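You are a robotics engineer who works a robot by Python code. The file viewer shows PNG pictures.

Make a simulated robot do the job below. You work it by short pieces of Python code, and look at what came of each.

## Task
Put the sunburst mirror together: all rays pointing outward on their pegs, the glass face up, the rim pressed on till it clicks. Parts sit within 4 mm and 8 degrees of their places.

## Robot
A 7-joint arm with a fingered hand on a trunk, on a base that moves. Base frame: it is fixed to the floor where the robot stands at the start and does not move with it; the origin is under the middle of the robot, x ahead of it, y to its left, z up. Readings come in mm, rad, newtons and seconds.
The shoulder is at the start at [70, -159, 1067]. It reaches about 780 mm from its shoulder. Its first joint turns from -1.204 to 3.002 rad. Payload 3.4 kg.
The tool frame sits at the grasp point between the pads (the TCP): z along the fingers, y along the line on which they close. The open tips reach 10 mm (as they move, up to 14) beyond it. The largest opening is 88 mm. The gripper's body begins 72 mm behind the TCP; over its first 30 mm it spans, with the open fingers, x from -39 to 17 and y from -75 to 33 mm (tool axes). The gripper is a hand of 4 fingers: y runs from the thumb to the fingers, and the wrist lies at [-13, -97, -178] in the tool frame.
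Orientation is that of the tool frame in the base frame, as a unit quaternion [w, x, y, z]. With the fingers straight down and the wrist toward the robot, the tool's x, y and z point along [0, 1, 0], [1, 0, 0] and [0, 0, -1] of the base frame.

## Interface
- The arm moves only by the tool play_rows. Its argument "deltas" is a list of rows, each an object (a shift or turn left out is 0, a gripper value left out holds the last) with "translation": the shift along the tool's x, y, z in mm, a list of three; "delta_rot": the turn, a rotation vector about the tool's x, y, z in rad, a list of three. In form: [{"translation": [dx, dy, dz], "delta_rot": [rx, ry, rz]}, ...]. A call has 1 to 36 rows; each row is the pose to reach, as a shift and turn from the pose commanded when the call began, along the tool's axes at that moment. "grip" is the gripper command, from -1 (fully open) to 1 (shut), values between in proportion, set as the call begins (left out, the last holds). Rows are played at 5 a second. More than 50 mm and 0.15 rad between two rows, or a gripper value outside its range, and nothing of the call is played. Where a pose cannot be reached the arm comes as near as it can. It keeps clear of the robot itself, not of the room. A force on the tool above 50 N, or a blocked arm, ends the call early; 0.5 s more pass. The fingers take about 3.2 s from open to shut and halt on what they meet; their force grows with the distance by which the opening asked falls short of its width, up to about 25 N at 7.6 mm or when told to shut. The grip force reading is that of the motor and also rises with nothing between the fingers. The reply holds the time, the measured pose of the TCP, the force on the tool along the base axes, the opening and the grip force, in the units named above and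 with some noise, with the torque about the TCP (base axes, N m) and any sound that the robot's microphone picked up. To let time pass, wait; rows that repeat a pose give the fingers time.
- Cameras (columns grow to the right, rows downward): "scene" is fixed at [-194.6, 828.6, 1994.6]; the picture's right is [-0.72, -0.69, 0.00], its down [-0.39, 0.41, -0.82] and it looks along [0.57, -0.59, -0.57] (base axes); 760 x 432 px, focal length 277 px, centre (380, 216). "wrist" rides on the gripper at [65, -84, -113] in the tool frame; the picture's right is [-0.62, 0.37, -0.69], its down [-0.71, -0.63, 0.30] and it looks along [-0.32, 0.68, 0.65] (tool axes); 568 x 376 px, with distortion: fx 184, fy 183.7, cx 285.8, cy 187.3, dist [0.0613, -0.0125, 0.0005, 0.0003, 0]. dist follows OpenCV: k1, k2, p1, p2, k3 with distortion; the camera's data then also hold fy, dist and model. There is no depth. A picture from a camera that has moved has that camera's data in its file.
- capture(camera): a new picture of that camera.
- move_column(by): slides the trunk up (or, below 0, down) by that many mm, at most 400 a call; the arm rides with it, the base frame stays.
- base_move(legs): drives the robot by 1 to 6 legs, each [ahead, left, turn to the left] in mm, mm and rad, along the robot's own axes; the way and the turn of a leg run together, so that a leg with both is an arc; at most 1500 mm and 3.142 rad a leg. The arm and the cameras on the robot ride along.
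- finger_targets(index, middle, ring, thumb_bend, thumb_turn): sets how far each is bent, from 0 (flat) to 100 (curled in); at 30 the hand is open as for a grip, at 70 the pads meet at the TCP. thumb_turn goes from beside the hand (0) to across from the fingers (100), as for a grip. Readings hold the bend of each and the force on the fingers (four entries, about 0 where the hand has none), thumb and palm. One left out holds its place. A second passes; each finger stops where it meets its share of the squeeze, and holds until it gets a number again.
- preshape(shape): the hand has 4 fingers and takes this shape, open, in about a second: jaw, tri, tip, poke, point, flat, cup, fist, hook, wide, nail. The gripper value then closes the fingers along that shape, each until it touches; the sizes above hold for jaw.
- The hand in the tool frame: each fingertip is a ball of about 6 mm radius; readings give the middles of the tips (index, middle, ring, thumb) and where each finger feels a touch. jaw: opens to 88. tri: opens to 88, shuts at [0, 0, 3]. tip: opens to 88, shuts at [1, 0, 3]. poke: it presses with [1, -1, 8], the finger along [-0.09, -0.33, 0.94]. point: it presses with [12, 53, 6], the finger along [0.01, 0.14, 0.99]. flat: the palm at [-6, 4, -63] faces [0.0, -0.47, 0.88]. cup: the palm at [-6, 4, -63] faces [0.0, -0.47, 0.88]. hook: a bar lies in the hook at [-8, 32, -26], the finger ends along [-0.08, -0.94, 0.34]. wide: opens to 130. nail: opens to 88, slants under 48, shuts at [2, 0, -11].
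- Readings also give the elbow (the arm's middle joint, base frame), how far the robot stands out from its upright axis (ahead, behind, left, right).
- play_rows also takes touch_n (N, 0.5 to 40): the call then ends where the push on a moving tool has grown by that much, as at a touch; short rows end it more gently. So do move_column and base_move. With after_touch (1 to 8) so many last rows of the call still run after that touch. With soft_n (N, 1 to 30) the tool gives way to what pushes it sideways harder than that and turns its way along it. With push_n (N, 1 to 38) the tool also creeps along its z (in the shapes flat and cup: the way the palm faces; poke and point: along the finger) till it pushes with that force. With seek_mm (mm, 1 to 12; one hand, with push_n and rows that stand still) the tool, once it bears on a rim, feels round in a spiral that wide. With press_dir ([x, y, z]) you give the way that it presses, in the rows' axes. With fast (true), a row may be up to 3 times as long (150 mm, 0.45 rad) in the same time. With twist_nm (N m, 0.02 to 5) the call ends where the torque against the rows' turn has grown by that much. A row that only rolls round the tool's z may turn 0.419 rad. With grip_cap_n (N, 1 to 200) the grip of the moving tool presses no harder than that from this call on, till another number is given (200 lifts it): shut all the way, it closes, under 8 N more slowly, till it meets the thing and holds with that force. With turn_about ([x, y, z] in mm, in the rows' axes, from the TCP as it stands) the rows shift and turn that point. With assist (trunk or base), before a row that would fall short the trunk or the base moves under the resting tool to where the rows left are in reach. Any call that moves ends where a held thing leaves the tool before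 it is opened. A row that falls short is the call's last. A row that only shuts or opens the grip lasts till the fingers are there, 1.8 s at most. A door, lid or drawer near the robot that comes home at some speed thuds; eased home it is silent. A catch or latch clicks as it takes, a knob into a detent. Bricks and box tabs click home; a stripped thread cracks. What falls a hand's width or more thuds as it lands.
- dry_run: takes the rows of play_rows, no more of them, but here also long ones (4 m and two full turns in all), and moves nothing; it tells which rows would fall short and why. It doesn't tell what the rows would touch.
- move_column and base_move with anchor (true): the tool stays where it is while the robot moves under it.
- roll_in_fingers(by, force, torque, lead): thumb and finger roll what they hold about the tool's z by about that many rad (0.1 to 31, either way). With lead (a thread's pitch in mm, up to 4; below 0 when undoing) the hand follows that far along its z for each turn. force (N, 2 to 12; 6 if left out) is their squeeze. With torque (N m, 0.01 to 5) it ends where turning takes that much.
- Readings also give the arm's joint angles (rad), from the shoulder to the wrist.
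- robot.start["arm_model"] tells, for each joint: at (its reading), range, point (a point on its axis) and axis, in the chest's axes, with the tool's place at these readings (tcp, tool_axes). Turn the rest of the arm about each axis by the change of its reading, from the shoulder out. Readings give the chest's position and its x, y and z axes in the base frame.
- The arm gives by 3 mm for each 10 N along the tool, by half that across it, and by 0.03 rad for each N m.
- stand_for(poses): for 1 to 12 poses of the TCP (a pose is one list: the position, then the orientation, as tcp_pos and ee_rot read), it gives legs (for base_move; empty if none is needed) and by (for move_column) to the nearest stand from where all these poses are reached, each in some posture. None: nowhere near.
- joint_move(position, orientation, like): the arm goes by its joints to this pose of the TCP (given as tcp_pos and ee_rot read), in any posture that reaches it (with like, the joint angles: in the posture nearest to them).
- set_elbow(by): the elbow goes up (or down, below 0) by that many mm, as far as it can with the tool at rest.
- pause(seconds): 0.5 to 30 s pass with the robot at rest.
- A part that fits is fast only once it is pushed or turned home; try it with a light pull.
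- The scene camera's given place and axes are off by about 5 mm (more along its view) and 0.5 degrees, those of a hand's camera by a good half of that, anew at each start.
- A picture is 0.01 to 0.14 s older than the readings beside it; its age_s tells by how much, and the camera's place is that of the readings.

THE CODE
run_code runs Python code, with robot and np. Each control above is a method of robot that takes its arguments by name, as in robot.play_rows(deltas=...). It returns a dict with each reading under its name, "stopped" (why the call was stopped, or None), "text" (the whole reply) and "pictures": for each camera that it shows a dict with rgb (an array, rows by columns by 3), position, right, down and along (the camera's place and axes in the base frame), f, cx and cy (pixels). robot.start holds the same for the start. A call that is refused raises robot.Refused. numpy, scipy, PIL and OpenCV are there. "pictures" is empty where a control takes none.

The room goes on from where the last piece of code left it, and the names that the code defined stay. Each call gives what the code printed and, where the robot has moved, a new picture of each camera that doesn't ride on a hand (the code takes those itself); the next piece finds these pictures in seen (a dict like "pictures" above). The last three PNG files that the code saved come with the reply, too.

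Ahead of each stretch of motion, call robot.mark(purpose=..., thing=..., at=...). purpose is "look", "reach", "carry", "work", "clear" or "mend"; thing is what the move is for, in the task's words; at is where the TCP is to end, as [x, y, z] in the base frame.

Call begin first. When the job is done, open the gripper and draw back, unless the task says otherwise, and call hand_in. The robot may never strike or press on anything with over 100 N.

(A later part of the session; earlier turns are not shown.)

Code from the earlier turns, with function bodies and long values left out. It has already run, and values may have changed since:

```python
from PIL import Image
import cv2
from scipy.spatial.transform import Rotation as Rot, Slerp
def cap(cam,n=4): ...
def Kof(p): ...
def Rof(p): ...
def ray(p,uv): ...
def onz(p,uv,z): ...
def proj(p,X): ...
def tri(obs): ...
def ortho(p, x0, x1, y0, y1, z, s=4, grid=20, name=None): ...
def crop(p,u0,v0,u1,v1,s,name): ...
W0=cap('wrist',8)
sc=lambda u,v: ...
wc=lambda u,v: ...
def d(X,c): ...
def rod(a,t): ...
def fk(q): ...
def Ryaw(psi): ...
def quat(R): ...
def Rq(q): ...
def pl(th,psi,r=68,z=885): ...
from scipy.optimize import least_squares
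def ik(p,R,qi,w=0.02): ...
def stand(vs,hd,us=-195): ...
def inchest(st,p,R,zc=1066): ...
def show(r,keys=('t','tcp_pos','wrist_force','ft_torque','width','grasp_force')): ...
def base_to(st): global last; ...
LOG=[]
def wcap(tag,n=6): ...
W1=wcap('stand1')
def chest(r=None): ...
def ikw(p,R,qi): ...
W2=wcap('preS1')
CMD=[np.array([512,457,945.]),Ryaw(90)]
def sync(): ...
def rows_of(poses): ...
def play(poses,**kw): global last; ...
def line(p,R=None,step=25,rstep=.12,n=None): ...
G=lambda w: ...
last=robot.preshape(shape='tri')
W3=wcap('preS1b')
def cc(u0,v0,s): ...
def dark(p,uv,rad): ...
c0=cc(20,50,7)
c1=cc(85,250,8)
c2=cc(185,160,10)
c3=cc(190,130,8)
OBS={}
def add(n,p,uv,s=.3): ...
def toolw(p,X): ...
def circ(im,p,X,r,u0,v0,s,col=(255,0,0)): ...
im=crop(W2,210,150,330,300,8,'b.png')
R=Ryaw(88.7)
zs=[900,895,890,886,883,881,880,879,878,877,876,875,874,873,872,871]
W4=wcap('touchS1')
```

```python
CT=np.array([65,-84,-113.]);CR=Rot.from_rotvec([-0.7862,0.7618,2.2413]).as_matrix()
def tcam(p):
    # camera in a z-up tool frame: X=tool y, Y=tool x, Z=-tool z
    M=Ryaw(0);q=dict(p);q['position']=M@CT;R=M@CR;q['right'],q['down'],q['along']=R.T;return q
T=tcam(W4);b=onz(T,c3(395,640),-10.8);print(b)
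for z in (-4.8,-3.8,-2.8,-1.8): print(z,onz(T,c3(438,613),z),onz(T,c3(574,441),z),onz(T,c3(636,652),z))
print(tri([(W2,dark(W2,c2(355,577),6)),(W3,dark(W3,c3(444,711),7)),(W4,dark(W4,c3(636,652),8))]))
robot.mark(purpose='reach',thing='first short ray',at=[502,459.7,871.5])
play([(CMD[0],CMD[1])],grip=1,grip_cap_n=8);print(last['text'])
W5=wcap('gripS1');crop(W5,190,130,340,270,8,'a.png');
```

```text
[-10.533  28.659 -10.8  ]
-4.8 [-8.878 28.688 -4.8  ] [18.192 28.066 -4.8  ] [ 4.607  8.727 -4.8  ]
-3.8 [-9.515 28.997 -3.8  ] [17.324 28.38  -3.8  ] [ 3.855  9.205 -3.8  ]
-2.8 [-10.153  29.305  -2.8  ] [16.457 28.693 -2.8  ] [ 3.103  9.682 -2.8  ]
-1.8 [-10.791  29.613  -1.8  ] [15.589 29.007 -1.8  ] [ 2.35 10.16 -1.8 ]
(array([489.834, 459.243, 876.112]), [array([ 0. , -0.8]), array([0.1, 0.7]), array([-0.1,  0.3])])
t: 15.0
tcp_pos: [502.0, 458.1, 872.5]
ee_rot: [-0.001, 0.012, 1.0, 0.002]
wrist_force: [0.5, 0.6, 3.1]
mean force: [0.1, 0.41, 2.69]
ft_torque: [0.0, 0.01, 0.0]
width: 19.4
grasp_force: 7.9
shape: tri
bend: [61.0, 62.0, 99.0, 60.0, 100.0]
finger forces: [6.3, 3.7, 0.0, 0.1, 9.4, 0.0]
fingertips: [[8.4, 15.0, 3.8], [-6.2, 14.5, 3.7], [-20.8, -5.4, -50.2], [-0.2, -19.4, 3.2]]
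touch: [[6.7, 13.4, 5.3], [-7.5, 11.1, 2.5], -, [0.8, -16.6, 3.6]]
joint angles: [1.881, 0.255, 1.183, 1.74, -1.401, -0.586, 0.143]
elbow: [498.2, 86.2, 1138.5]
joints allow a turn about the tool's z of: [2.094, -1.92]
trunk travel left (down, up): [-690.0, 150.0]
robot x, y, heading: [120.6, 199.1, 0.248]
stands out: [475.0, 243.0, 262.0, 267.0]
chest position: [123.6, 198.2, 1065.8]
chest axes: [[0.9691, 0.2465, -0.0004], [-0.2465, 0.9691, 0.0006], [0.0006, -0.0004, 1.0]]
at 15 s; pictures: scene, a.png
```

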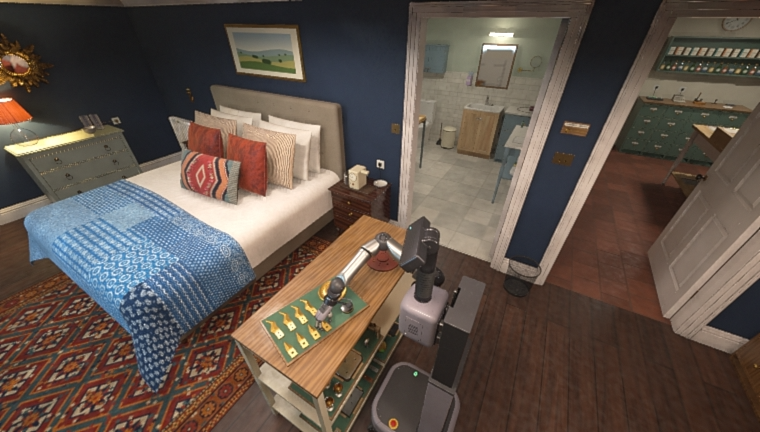

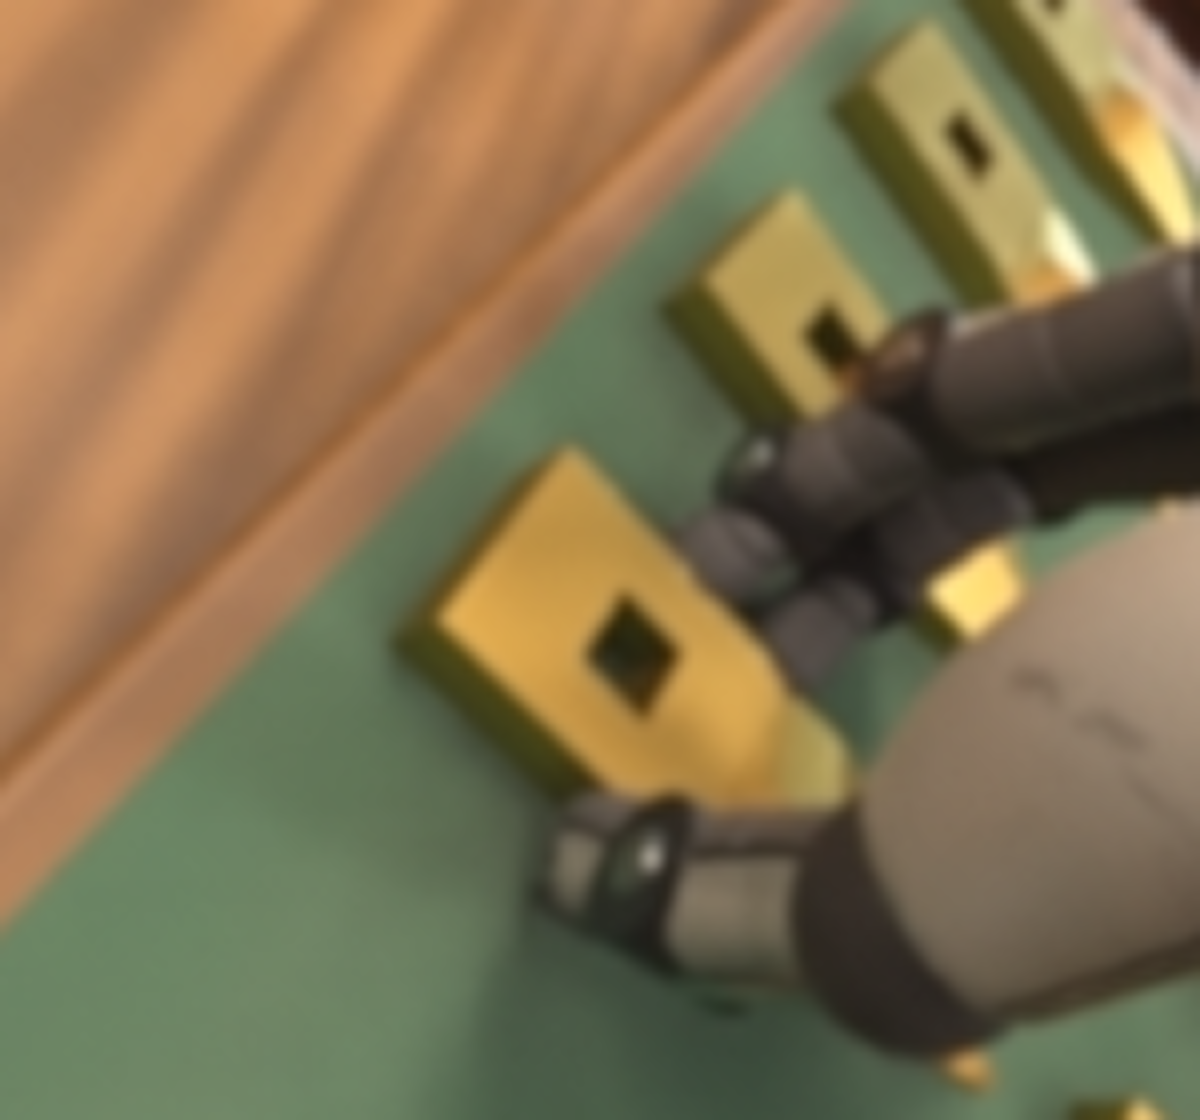

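```python
def yawof(R): return np.degrees(np.arctan2(R[1,1],R[0,1]))
def arc(p1,psi1,ztop,up=(4,12,24),down=(22,9,2),step=42,rstep=.135,bow=(0,0)):
    p0=CMD[0].copy();psi0=yawof(CMD[1]);p1=np.array(p1,float)
    out=[(p0+[0,0,u],CMD[1]) for u in up]
    za=p0[2]+(up[-1] if up else 0);zb=p1[2]+(down[0] if down else 0)
    t=np.linspace(0,1,400);s=(1-np.cos(np.pi*t))/2
    base=za+(zb-za)*s;z=base+np.maximum(ztop-base,0)*np.sin(np.pi*t)**.7
    xy=p0[:2]+np.outer(s,p1[:2]-p0[:2])+np.outer(4*s*(1-s),bow);P=np.c_[xy,np.nan_to_num(z,nan=zb)];ps=psi0+(psi1-psi0)*s
    ds=np.maximum(np.linalg.norm(np.diff(P,axis=0),axis=1)/step,np.abs(np.radians(np.diff(ps)))/rstep)
    L=np.cumsum(ds);ds=ds/np.clip(.4+.4*np.minimum(L,L[-1]-L),0,1);L=np.r_[0,np.cumsum(ds)];n=int(np.ceil(L[-1]))
    for l in np.arange(1,n+1)/n*L[-1]:
        out.append((np.array([np.interp(l,L,P[:,k]) for k in range(3)]),Ryaw(np.interp(l,L,ps))))
    out+=[(p1+[0,0,u],Ryaw(psi1)) for u in list(down[1:])+([0] if down else [])]
    return out
C=np.array([625.5,-43.5])
U=lambda th:np.array([np.cos(np.radians(th)),np.sin(np.radians(th))])
def tcp_for(th,psi,hole_t,r=58.5):
    return C+r*U(th)-(Ryaw(psi)@[hole_t[0],hole_t[1],0])[:2]
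tg=tcp_for(-20,70,(12.3,-1.3));print(tg)
path=arc([*tg,892],70,950);print(len(path))
dr=robot.dry_run(deltas=rows_of(path));print(dr['text'],dr.keys())
```

```text
[692.475 -66.493]
22
every row is in reach
fingertips at the last pose, as now bent (base frame): [[690.0, -50.0, 888.0], [704.0, -55.0, 889.0], [710.0, -79.0, 943.0], [686.0, -84.0, 889.0]] dict_keys(['stopped', 'text', 'every row is in reach', 'fingertips at the last pose, as now bent (base frame)', 'pictures'])
at 15 s; pictures: scene
```

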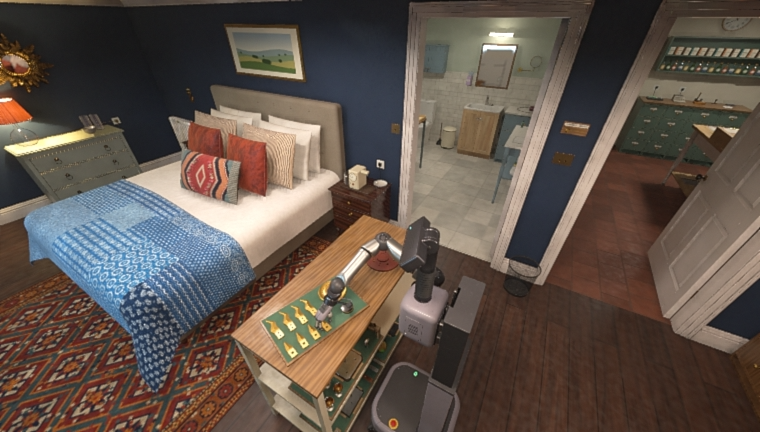

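```python
robot.mark(purpose='carry',thing='first short ray',at=[*map(float,tg),872])
play(path[:3]);show(last);print(last['finger forces'],last['fingertips'])
W6=wcap('liftS1',3);crop(W6,190,130,340,270,8,'a.png')
h5=dark(W5,c3(633,655),8);h6=dark(W6,h5,8);print(h5,h6)
if last['width']>16 and np.linalg.norm(np.subtract(h5,h6))<2.5:
    play(path[3:]);print(last['text'])
    W7=wcap('hovS1');crop(W7,0,0,568,376,2.5,'w.png');crop(W7,130,90,340,290,6,'b.png')
```

```text
{'t': 16.1, 'tcp_pos': [501.9, 458.8, 894.9], 'wrist_force': [-0.1, 0.2, -0.4], 'ft_torque': [0.0, -0.02, 0.02], 'width': 19.1, 'grasp_force': 7.9} yaw 88.62 zax [-0.002  0.002 -1.   ] stopped: None
[4.8, 3.7, 0.0, 0.0, 8.4, 0.0] [[8.4, 15.0, 3.8], [-6.2, 14.5, 3.7], [-21.7, -3.9, -54.8], [-0.2, -19.4, 3.2]]
(np.float64(268.5412020885528), np.float64(211.39870284951652)) (np.float64(268.56783759366533), np.float64(211.41385449327737))
t: 20.3
tcp_pos: [692.6, -68.5, 890.9]
ee_rot: [-0.001, 0.174, 0.985, 0.003]
wrist_force: [0.5, -0.9, -0.4]
ft_torque: [-0.01, -0.01, -0.01]
width: 19.1
grasp_force: 7.4
shape: tri
bend: [61.0, 62.0, 100.0, 60.0, 100.0]
finger forces: [4.7, 3.7, 0.0, 0.0, 8.4, 0.0]
fingertips: [[8.4, 15.0, 3.8], [-6.2, 14.5, 3.7], [-21.7, -3.9, -54.8], [-0.2, -19.4, 3.2]]
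touch: [[8.4, 10.8, 3.9], [-6.5, 11.0, 3.5], -, [-0.1, -14.9, 2.6]]
joint angles: [1.936, 1.354, 1.126, 1.278, -0.874, -1.225, -1.194]
elbow: [377.1, -176.3, 1085.8]
joints allow a turn about the tool's z of: [4.189, -1.047]
trunk travel left (down, up): [-690.0, 150.0]
robot x, y, heading: [120.6, 199.1, 0.248]
stands out: [534.0, 243.0, 262.0, 541.0]
chest position: [124.6, 196.5, 1067.4]
chest axes: [[0.9691, 0.2465, -0.0004], [-0.2465, 0.9691, 0.0019], [0.0009, -0.0018, 1.0]]
at 20 s; pictures: scene, a.png, w.png, b.png
```

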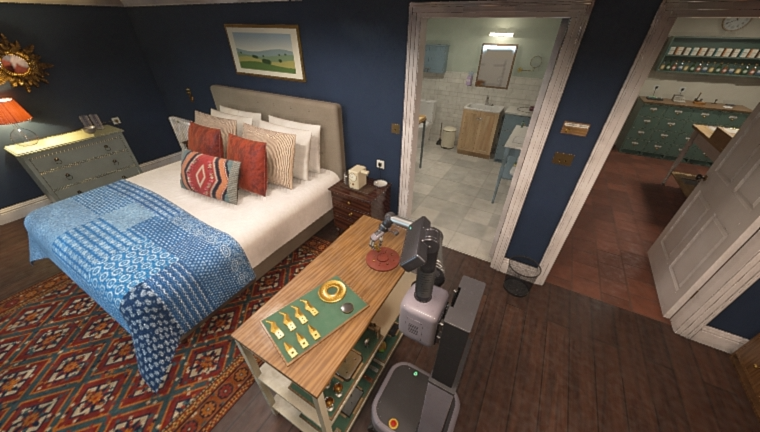

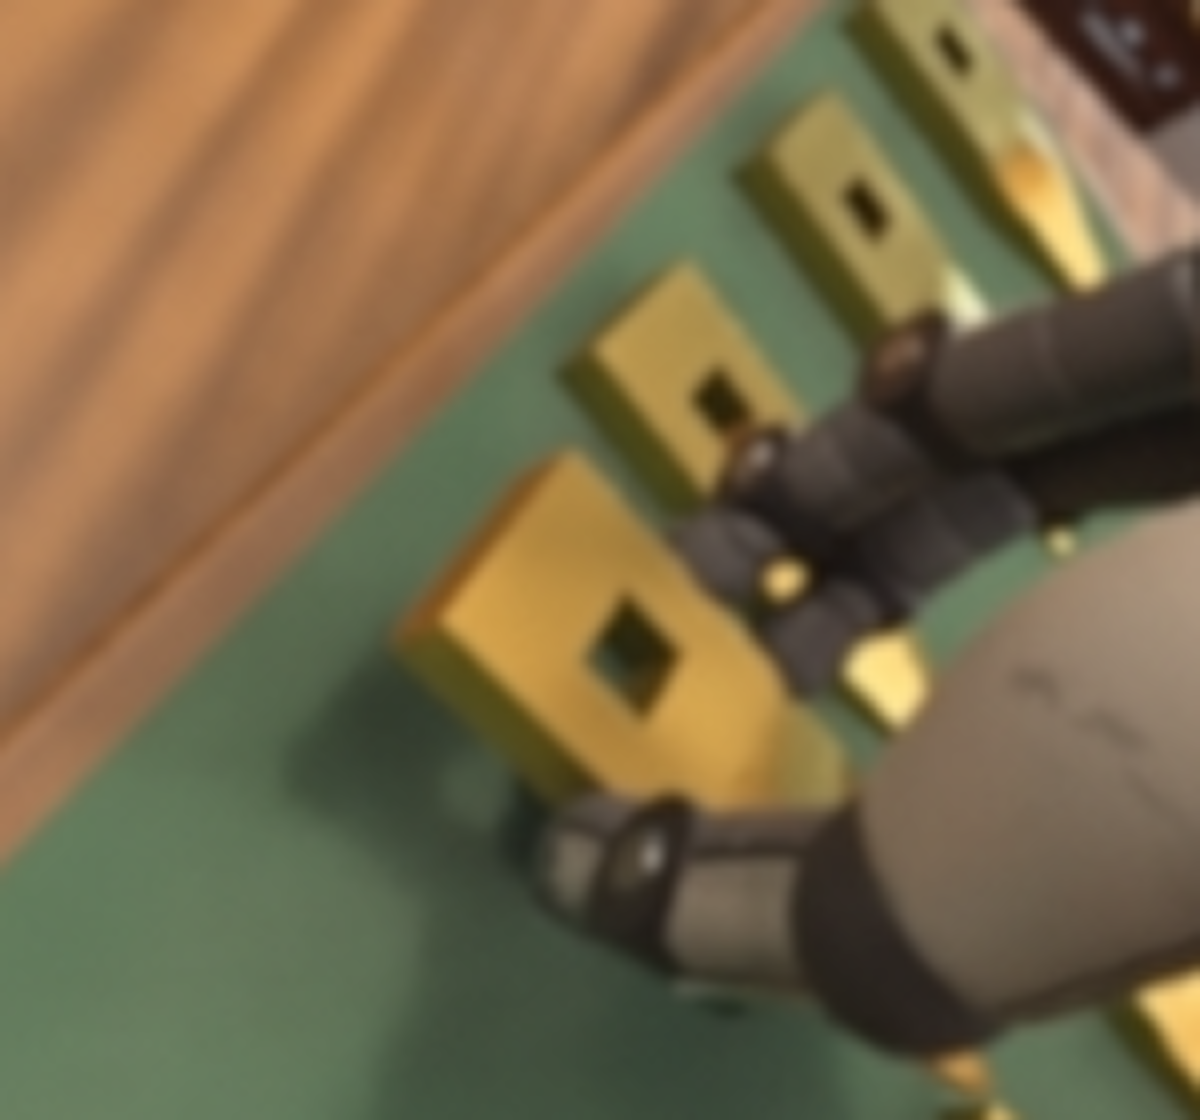

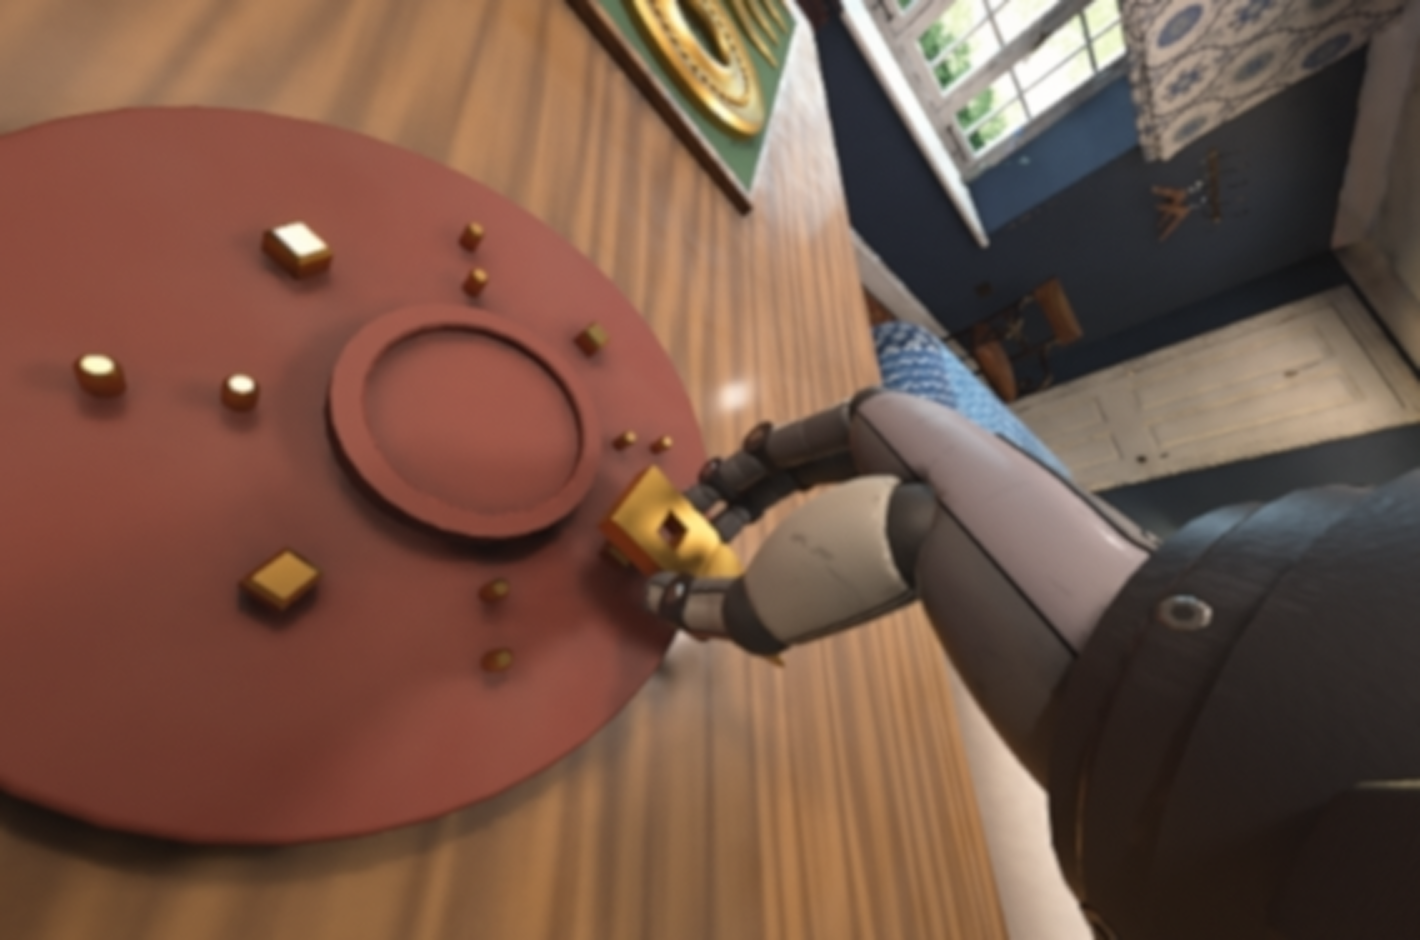

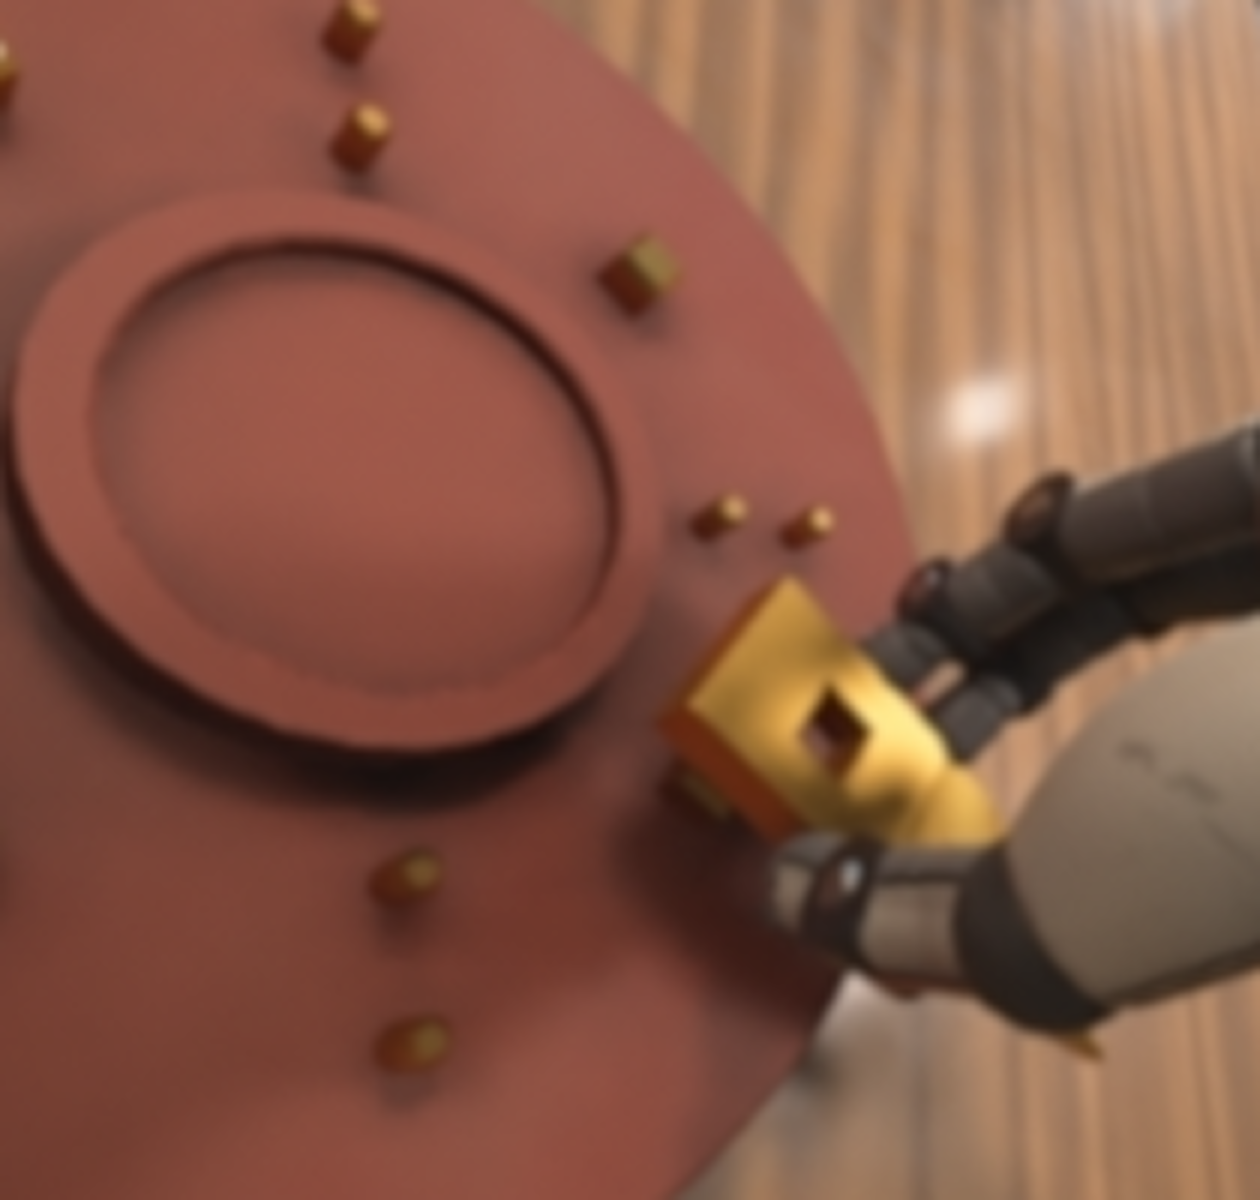

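```python
def bright(p,uv,rad,fr=.5):
    g=p['rgb'][:,:,1].astype(float);u,v=uv
    for _ in range(4):
        Y,X=np.mgrid[int(v)-18:int(v)+19,int(u)-18:int(u)+19];d=np.hypot(X-u,Y-v);I=g[np.clip(Y,0,375),np.clip(X,0,567)]
        bg=np.median(I[(d>rad-1)&(d<=rad+.5)]);w=np.clip(I-bg-fr*(I[d<rad].max()-bg),0,.25*(I[d<rad].max()-bg))*(d<=rad)
        u,v=(w*X).sum()/w.sum(),(w*Y).sum()/w.sum()
    return (u,v)
c7=cc(130,90,6)
# peg id: (k, kind) angle = th0+45k ; kind 0 square,1 inner,2 outer
PO=[]
for k,kind,uv,rad in [(3,2,c7(362,10),4),(3,1,c7(371,121),4),(2,0,c7(655,260),5),(1,1,c7(732,510),4),(1,2,c7(820,522),4),(-1,1,c7(420,870),4),(-1,2,c7(430,1040),5),(4,0,wc(298,238),12),(-3,2,wc(96,365),9),(-3,1,wc(240,384),7),(-2,0,wc(282,577),15)]:
    b=bright(W7,uv,rad);print(k,kind,np.subtract(b,uv).round(2),end='|');PO.append((W7,k,kind,np.array(b),.25))
print()
for k,kind,uv,rad in [(3,2,(354,252),3),(3,1,(469,308),3),(2,0,(613,226),5),(1,1,(836,322),3),(1,2,(865,280),3),(0,0,(1000,441),5),(-1,1,(977,561),3),(-1,2,(1048,600),3),(-2,0,(876,660),5),(-3,1,(646,592),3),(-3,2,(604,651),3),(4,0,(411,457),6)]:
    b=bright(W0,c0(*uv),rad);print(k,kind,np.subtract(b,c0(*uv)).round(2),end='|');PO.append((W0,k,kind,np.array(b),.2))
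for k,kind,uv in [(3,2,(452,499)),(3,1,(553,525)),(2,0,(740,290)),(1,1,(937,312)),(1,2,(982,225)),(0,0,(1078,413)),(-1,1,(1016,651)),(-1,2,(1085,669)),(-2,0,(867,918)),(-3,1,(629,942)),(4,0,(421,840))]:
    PO.append((W1,k,kind,np.array(c1(*uv)),.5))
OBS={}
for n,l in {'S1':[(W2,c2(355,577),7),(W3,c3(444,711),8),(W4,c3(636,652),9)],'S2':[(W2,c2(655,262),6),(W3,c3(663,421),6)],'S3':[(W2,c2(865,41),5),(W3,c3(813,226),5),(W4,c3(973,143),5),(W5,c3(970,146),5),(W6,c3(868,208),5)],'L1o':[(W2,wc(717,715),5),(W3,wc(792,733),5)],'S4':[(W2,wc(713,365),4),(W3,c3(905,68),4),(W6,c3(954,48),4)]}.items():
    for p,uv,r in l: add(n,p,dark(p,uv,r),.2)
add('tc',W2,wc(492,95),.7);add('tc',W3,wc(515,43),.7)
FT=[(W3['rd']['fingertips'][0],c3(738,508)),(W3['rd']['fingertips'][1],c3(817,592))]
def campic(p,tp,Rt,ct,cr):
    q=dict(p);q['position']=tp+Rt@ct;q['right'],q['down'],q['along']=(Rt@cr).T;return q
CT0=np.array([65,-84,-113.]);CR0=CR.copy()
def pose0(p):
    Ra=Rq(p['rd']['ee_rot']);Rb=Rof(p)@CR0.T;Rm=Rot.from_matrix([Ra,Rb]).mean().as_matrix()
    return (np.array(p['rd']['tcp_pos'])+p['position']-Rm@CT0)/2,Rm
def BA():
    pics=[p for p in LOG if any(o[0] is p for o in PO) or any(o[0] is p for l in OBS.values() for o in l)]
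    idx={id(p):i for i,p in enumerate(pics)};P0=[pose0(p) for p in pics];names=list(OBS)
    X0=[tri([(p,uv) for p,uv,_ in OBS[n]])[0] for n in names]
    x0=np.r_[np.zeros(6),625.5,-43.5,872.5,-20,58.5,50,68,np.zeros(6*len(pics)),np.ravel(X0)]
    def f(x):
        ct=CT0+x[:3];cr=Rot.from_rotvec(x[3:6]).as_matrix()@CR0;d=x[13:13+6*len(pics)].reshape(-1,6);X=x[13+6*len(pics):].reshape(-1,3)
        cs=[campic(p,t+e[:3],Rot.from_rotvec(e[3:]).as_matrix()@R,ct,cr) for p,(t,R),e in zip(pics,P0,d)]
        r=[x[:3]/3,x[3:6]/.005,(d[:,:3]/.6).ravel(),(d[:,3:]/.0012).ravel()]
        for p,k,kind,uv,s in PO: r.append((proj(cs[idx[id(p)]],[*(x[6:8]+x[10+kind]*U(x[9]+45*k)),x[8]])[0]-uv)/s)
        for n,Xi in zip(names,X):
            for p,uv,s in OBS[n]: r.append((proj(cs[idx[id(p)]],Xi)[0]-uv)/s)
        tc=campic(W3,np.zeros(3),np.eye(3),ct,cr)
        for Xi,uv in FT: r.append((proj(tc,Xi)[0]-uv)/1.)
        return np.concatenate(r)
    s=least_squares(f,x0,x_scale='jac');x=s.x;sd=np.sqrt(np.diag(np.linalg.inv(s.jac.T@s.jac)))
    print('\nrms',np.sqrt(np.mean(s.fun**2)),'max',np.abs(s.fun).max());print('cam',x[:3],x[3:6]*1e3,sd[:3],sd[3:6]*1e3);print('plate',x[6:13],sd[6:13])
    for p,e in zip(pics,x[13:13+6*len(pics)].reshape(-1,6)): print(p['tag'],pose0(p)[0]+e[:3],e[:3],e[3:]*1e3)
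    print(dict(zip(names,x[13+6*len(pics):].reshape(-1,3))));return x
xb=BA()
```

```text
3 2 [ 0.44 -0.42]|3 1 [ 0.32 -0.44]|2 0 [ 0.29 -0.04]|1 1 [ 0.51 -0.51]|1 2 [ 0.37 -0.62]|-1 1 [0.5 0.2]|-1 2 [0.13 0.36]|4 0 [0.77 0.29]|-3 2 [ 0.41 -0.32]|-3 1 [ 0.46 -0.26]|-2 0 [ 0.94 -0.98]|
3 2 [ 0.29 -0.94]|3 1 [ 0.14 -0.63]|2 0 [ 0.1  -0.62]|1 1 [ 0.18 -0.35]|1 2 [ 0.23 -0.15]|0 0 [ 0.29 -0.08]|-1 1 [ 0.33 -0.22]|-1 2 [ 0.35 -0.51]|-2 0 [ 0.14 -0.19]|-3 1 [-0.09 -0.29]|-3 2 [ 0.09 -0.4 ]|4 0 [ 0.02 -0.36]|
rms 0.35526305268546143 max 1.5511749357773397
cam [ 0.15  -1.246  0.719] [ 3.03  -3.14   1.916] [0.828 0.851 1.094] [1.821 2.004 2.47 ]
plate [623.549 -47.088 870.98  -20.139  59.008  49.975  67.914] [0.866 0.688 1.291 0.148 0.167 0.144 0.188]
start [ 498.233 -270.151 1136.968] [ 0.062 -0.014 -0.175] [-0.563 -0.152  0.18 ]
stand1 [ 673.635   59.113 1137.53 ] [-0.055  0.052  0.165] [-0.043  0.017 -0.072]
preS1 [512.647 457.221 943.51 ] [-0.03   0.188  0.056] [0.004 0.031 0.257]
preS1b [503.466 459.969 905.611] [ 0.082 -0.514 -0.162] [ 0.01  -0.041 -0.218]
touchS1 [502.038 459.236 873.011] [ 0.013  0.27  -0.018] [-0.104  0.006 -0.174]
gripS1 [502.    459.263 873.292] [0.013 0.001 0.009] [ 0.004  0.    -0.006]
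liftS1 [501.423 459.804 895.244] [-0.079  0.055  0.115] [0.078 0.01  0.135]
hovS1 [692.95  -66.592 891.322] [-0.007 -0.038  0.011] [-0.105  0.461 -0.192]
{'S1': array([490.991, 458.323, 872.691]), 'S2': array([494.492, 514.667, 872.899]), 'S3': array([497.888, 570.532, 873.259]), 'L1o': array([605.768, 450.113, 874.591]), 'S4': array([497.111, 625.479, 872.824]), 'tc': array([305.123, 645.662, 852.681])}
at 20 s; pictures: none, as the robot has not moved
```

```python
from scipy.ndimage import map_coordinates,gaussian_filter1d
CT=CT0+xb[:3];CR=Rot.from_rotvec(xb[3:6]).as_matrix()@CR0
def lin(p,ch=0): return (p['rgb'][:,:,ch]/255.)**1.0
def edge_meas(img,uv,nrm,rng=2.5,sign=-1):
    ts=np.arange(-rng-1,rng+1.01,.1);P=uv[:,None,:]+ts[None,:,None]*nrm[:,None,:]
    I=map_coordinates(img,[P[...,1],P[...,0]],order=3,mode='nearest');g=gaussian_filter1d(I,4,axis=1,order=1)*10
    g=np.abs(g) if sign==0 else g*sign
    g[:,:10]=0;g[:,-10:]=0;k=g.argmax(1);m=g.max(1);m[(k<=10)|(k>=len(ts)-11)]=0
    return ts[k],m
def seg(a,b,n,nr): return [(*(np.array(a)+(np.array(b)-np.array(a))*s),*nr) for s in np.linspace(0,1,n)]
def ray_model(kind,w=13,root=-18,h=4.7):
    # origin: hole (or middle of the two holes), x outward, on the top face; normals point from gold to dark
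    E=seg((root,-w+3),(root,w-3),10,(-1,0))+seg((root+3,w),(14,w),14,(0,1))+seg((root+3,-w),(14,-w),14,(0,-1))
    if kind=='S':
        E+=seg((h,-2),(h,2),4,(-1,0))+seg((-h,-2),(-h,2),4,(1,0))+seg((-2,h),(2,h),4,(0,-1))+seg((-2,-h),(2,-h),4,(0,1))
    else:
        for cx in (-9,9):
            for a in range(0,360,36):E.append((*(np.array([cx,0])+h*U(a)),*(-U(a))))
    return np.array(E,float)
def fit_ray(cam,kind,x,y,th,z,name=None,free=(),dims=None,it=4,quiet=False):
    img=lin(cam,0)*.5+lin(cam,1)*.5
    par=dict(x=x,y=y,th=th,z=z,w=13,root=-18,h=4.7 if kind=='S' else 3.,b=0);par.update(dims or {})
    keys=['x','y','th']+list(free)
    def pts(pp):
        E=ray_model(kind,pp['w'],pp['root'],pp['h']);R=rod([0,0,1],np.radians(pp['th']))[:2,:2]
        P=E[:,:2]@R.T+[pp['x'],pp['y']];N=E[:,2:]@R.T;Z=np.full(len(P),pp['z'])
        uv=proj(cam,np.c_[P,Z]);t=proj(cam,np.c_[P+N[:,::-1]*[1,-1]*.1,Z])-uv;o=proj(cam,np.c_[P+N*.1,Z])-uv
        n=t[:,::-1]*[1,-1];n/=np.linalg.norm(n,axis=1)[:,None];n*=np.sign((n*o).sum(1))[:,None];return uv,n
    for i in range(it):
        uv,n=pts(par);t,m=edge_meas(img,uv,n,rng=[5,3,2,1.5,1.5,1.5][i]);ok=m>.035;tg=uv+t[:,None]*n
        def f(v):
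            pp=dict(par);pp.update(zip(keys,v));return (((pts(pp)[0]-tg)*n).sum(1)+pp['b'])[ok]
        s=least_squares(f,[par[k] for k in keys],loss='cauchy',f_scale=[1.5,.7,.25,.15,.15,.15][i]);par.update(zip(keys,s.x))
    par['med']=np.median(np.abs(s.fun));par['n']=int((np.abs(s.fun)<.4).sum())
    if not quiet:print({k:round(float(v),2) for k,v in par.items()})
    if name:
        uv,_=pts(par);c=uv.mean(0).astype(int);u0,v0=max(c[0]-45,0),max(c[1]-45,0);im=crop(cam,u0,v0,u0+90,v0+90,8,name)
        for q in uv:cv2.circle(im,tuple(((q-[u0,v0]+.5)*8).astype(int)),2,(0,0,255),-1)
        Image.fromarray(im).save(name)
    return par
for p in (W4,W5,W6,W7):
    for z in (-1.5,0):fit_ray(tcam(p),'S',-1.5,12,-90,z,free=('w','root','h'),name='a.png')
def wcam(p,tp=None,R=None):
    t0,R0=pose0(p);return campic(p,t0 if tp is None else np.array(tp),R0 if R is None else R,CT,CR)
fit_ray(wcam(W2),'S',491,458.3,-1,872.7,free=('w','root','h'));fit_ray(wcam(W3),'S',491,458.3,-1,872.7,free=('w','root','h'));
fit_ray(wcam(W3),'L',598,451,-1,872.7,free=('w','root','h'),name='b.png');
def plate_from_pegs(cam,obs,x0):
    def f(x):return np.concatenate([(proj(cam,[*(x[:2]+[59,50,68][kind]*U(x[3]+45*k)),x[2]])[0]-uv) for k,kind,uv in obs])
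    s=least_squares(f,x0);print('plate',s.x,'rms',np.sqrt(np.mean(s.fun**2)));return s.x
xp=plate_from_pegs(tcam(W7),[o[1:4] for o in PO if o[0] is W7],[0,70,-20,-90]);print(xp[:2]+59*U(xp[3]))
```

```text
{'x': -0.15, 'y': 10.25, 'th': -90.32, 'z': -1.5, 'w': 13.22, 'root': -19.06, 'h': 4.61, 'b': 0.0, 'med': 0.02, 'n': 54.0}
{'x': -1.27, 'y': 10.97, 'th': -90.32, 'z': 0.0, 'w': 13.05, 'root': -18.8, 'h': 4.55, 'b': 0.0, 'med': 0.02, 'n': 54.0}
{'x': -0.62, 'y': 10.34, 'th': -89.98, 'z': -1.5, 'w': 13.11, 'root': -19.05, 'h': 4.61, 'b': 0.0, 'med': 0.02, 'n': 49.0}
{'x': -1.75, 'y': 11.08, 'th': -90.01, 'z': 0.0, 'w': 12.96, 'root': -18.77, 'h': 4.56, 'b': 0.0, 'med': 0.07, 'n': 49.0}
{'x': -0.7, 'y': 10.16, 'th': -90.37, 'z': -1.5, 'w': 13.13, 'root': -18.97, 'h': 4.65, 'b': 0.0, 'med': 0.03, 'n': 49.0}
{'x': -1.83, 'y': 10.88, 'th': -90.45, 'z': 0.0, 'w': 12.95, 'root': -18.74, 'h': 4.59, 'b': 0.0, 'med': 0.04, 'n': 49.0}
{'x': -0.76, 'y': 10.11, 'th': -90.76, 'z': -1.5, 'w': 12.93, 'root': -19.15, 'h': 4.71, 'b': 0.0, 'med': 0.09, 'n': 43.0}
{'x': -1.87, 'y': 10.83, 'th': -90.75, 'z': 0.0, 'w': 12.74, 'root': -18.9, 'h': 4.64, 'b': 0.0, 'med': 0.09, 'n': 43.0}
{'x': 491.04, 'y': 458.07, 'th': -1.65, 'z': 872.7, 'w': 13.01, 'root': -18.71, 'h': 4.47, 'b': 0.0, 'med': 0.06, 'n': 54.0}
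{'x': 491.18, 'y': 458.98, 'th': -1.85, 'z': 872.7, 'w': 13.01, 'root': -18.76, 'h': 4.52, 'b': 0.0, 'med': 0.01, 'n': 54.0}
{'x': 599.13, 'y': 451.88, 'th': -1.73, 'z': 872.7, 'w': 13.05, 'root': -19.3, 'h': 2.62, 'b': 0.0, 'med': 0.09, 'n': 58.0}
plate [ -5.471  71.826 -20.778 -90.064] rms 0.16347532596762876
[-5.537 12.826]
at 20 s; pictures: a.png, b.png
```

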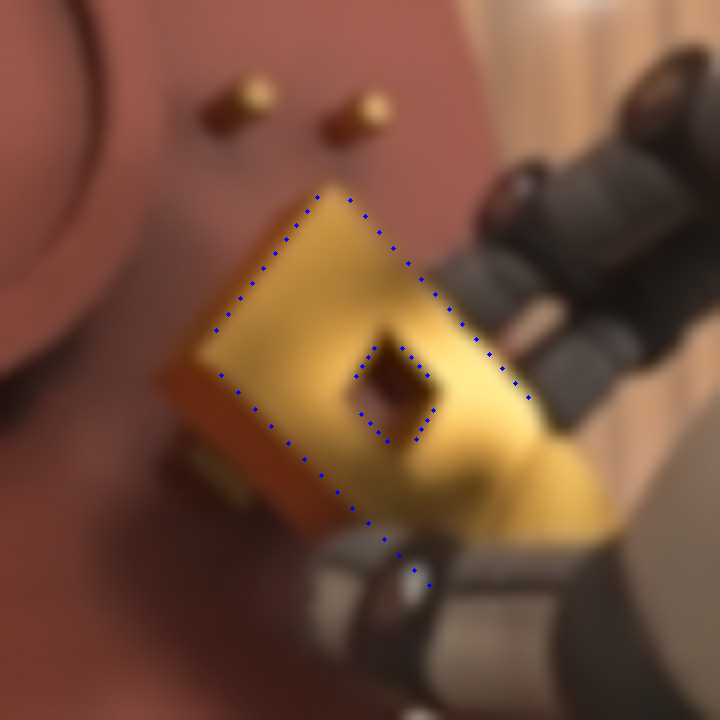

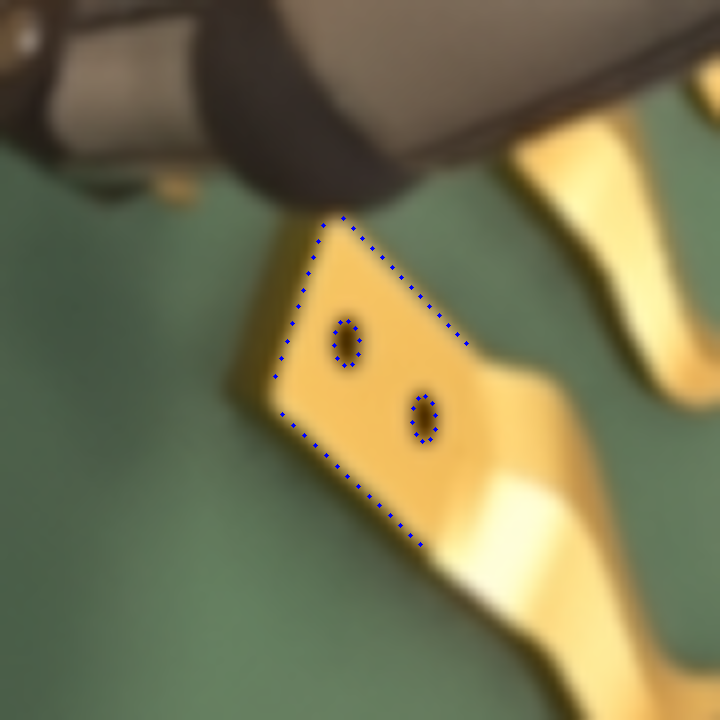

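```python
def lcam(p):
    # calibrated camera, TCP at the origin, base axes
    return campic(p,np.zeros(3),pose0(p)[1],CT,CR)
HM=np.zeros((376,568),np.uint8)
cv2.fillPoly(HM,[(np.array([(590,530),(650,455),(700,445),(750,410),(860,375),(940,395),(1160,530),(1420,460),(1420,940),(1030,940),(1035,790),(910,610),(790,675),(720,650),(640,625)])/2.5).astype(np.int32)],1)
PD=dict(R=100,zR=-7,ri=30,ro=36,zr=0)
def circ_pts(cam,c,r,z,a):
    N=np.c_[np.cos(a),np.sin(a)];P=c[:2]+r*N;Z=np.full(len(a),z)
    uv=proj(cam,np.c_[P,Z]);t=proj(cam,np.c_[P+N[:,::-1]*[1,-1]*.1,Z])-uv;o=proj(cam,np.c_[P+N*.1,Z])-uv
    n=t[:,::-1]*[1,-1];n/=np.linalg.norm(n,axis=1)[:,None]+1e-9;n*=np.sign((n*o).sum(1))[:,None]
    face=((cam['position'][:2]-P)*N).sum(1)/(cam['position'][2]-z)
    return uv,n,face
def samp(img,uv): return map_coordinates(img,[uv[:,1],uv[:,0]],order=1,mode='nearest')
def plate_edges(cam,c,rng,D):
    rgb=cam['rgb'].astype(float)/255;gr=(rgb[...,1]+.01)/(rgb[...,0]+.01);gb=(rgb[...,1]-rgb[...,2])/(rgb[...,0]+.01);out=[]
    for key,zk,na in (('R','zR',240),('ri','zr',90),('ro','zr',90)):
        a=np.arange(na)*2*np.pi/na;uv,n,face=circ_pts(cam,c,D[key],c[2]+D[zk],a)
        ok=(uv[:,0]>5)&(uv[:,0]<562)&(uv[:,1]>5)&(uv[:,1]<370)&(samp(HM.astype(float),uv)<.1)
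        if key=='R': t,m=edge_meas(rgb[...,1],uv,n,rng,1);ok&=(face<-.05)&(m>.012);ins=-1
        elif key=='ri': t,m=edge_meas(rgb[...,0],uv,n,rng,1);ok&=(face<-.45)&(m>.04);ins=1
        else: t,m=edge_meas(rgb[...,0],uv,n,rng,-1);ok&=(face>.15)&(m>.04);ins=-1
        tg=uv+t[:,None]*n;q=tg+ins*2*n;ok&=(samp(gb,q)<.13)&(samp(gr,q)<.66)
        if key=='R': ok&=samp(gb,tg+2.5*n)>.13
        out.append((key,zk,a[ok],tg[ok],n[ok]))
    return out
def fit_plate(cam,c0,name=None,calib=False,th0=-20.14):
    c=np.array(c0,float);D=dict(PD)
    for rng,fs in ((7,2),(4,1),(2,.3),(1.5,.25)):
        E=plate_edges(cam,c,rng,D)
        def f(v):
            cc_,DD=(c,dict(zip(PD,v))) if calib else (v,D)
            r=[((circ_pts(cam,cc_,DD[k],cc_[2]+DD[zk],a)[0]-tg)*n).sum(1) for k,zk,a,tg,n in E if len(a)]
            return np.concatenate(r)
        s=least_squares(f,list(D.values()) if calib else c,loss='cauchy',f_scale=fs)
        if calib:D=dict(zip(PD,s.x))
        else:c=s.x
    print('plate fit',D if calib else c,'med',np.median(np.abs(s.fun)).round(2),[len(e[2]) for e in E])
    if name:
        im=crop(cam,0,0,400,376,3,name)
        for e in E:
            for q in e[3]:cv2.circle(im,tuple(((q+.5)*3).astype(int)),1,(0,255,0),-1)
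        for k in range(8):
            for r in ([59] if k%2==0 else [50,68]):
                q=proj(cam,[*(c[:2]+r*U(th0+45*k)),c[2]])[0];cv2.circle(im,tuple(((q+.5)*3).astype(int)),2,(0,0,255),-1)
        Image.fromarray(im).save(name)
    return D if calib else c
L7=lcam(W7);xp=plate_from_pegs(L7,[o[1:4] for o in PO if o[0] is W7],[-69,19,-20,-20])
PD=fit_plate(L7,xp[:3],calib=True);fit_plate(L7,xp[:3]+[2,-2,1])
def held_w(h,R): return R@np.array([h['y'],h['x'],-h['z']])
H=fit_ray(tcam(W6),'S',-1.5,11,-90,-.4,dims=dict(root=-18.8,h=4.6))
d=xp[:2]+59*U(xp[3])-held_w(H,pose0(W7)[1])[:2];print(d)
play(line(CMD[0]+[*d,-8],Ryaw(70.25),n=3));show(last)
W8=wcap('lowS1');c=fit_plate(lcam(W8),xp[:3]-[*d,-8],'a.png');print('err',c[:2]+59*U(-20.14)-held_w(H,pose0(W8)[1])[:2])
crop(W8,220,160,320,260,10,'b.png');
```

```text
plate [-69.381  19.552 -20.483 -20.119] rms 0.128502521924285
plate fit {'R': np.float64(100.50255077586893), 'zR': np.float64(-11.166749127755695), 'ri': np.float64(29.617328060792772), 'ro': np.float64(36.01707278547397), 'zr': np.float64(0.8956711590522755)} med 0.11 [124, 34, 23]
plate fit [-69.27   19.545 -20.48 ] med 0.11 [124, 34, 23]
{'x': -1.53, 'y': 10.69, 'th': -90.46, 'z': -0.4, 'w': 13.0, 'root': -18.8, 'h': 4.6, 'b': 0.0, 'med': 0.09, 'n': 48.0}
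[-3.41  -2.975]
{'t': 21.4, 'tcp_pos': [689.8, -70.1, 883.7], 'wrist_force': [0.9, -1.3, -0.3], 'ft_torque': [-0.01, 0.04, 0.02], 'width': 19.1, 'grasp_force': 8.1} yaw 69.96 zax [ 0.001  0.006 -1.   ] stopped: None
plate fit [-65.221  22.508 -12.925] med 0.2 [117, 36, 25]
err [ 0.742 -0.038]
at 21 s; pictures: scene, a.png, b.png
```

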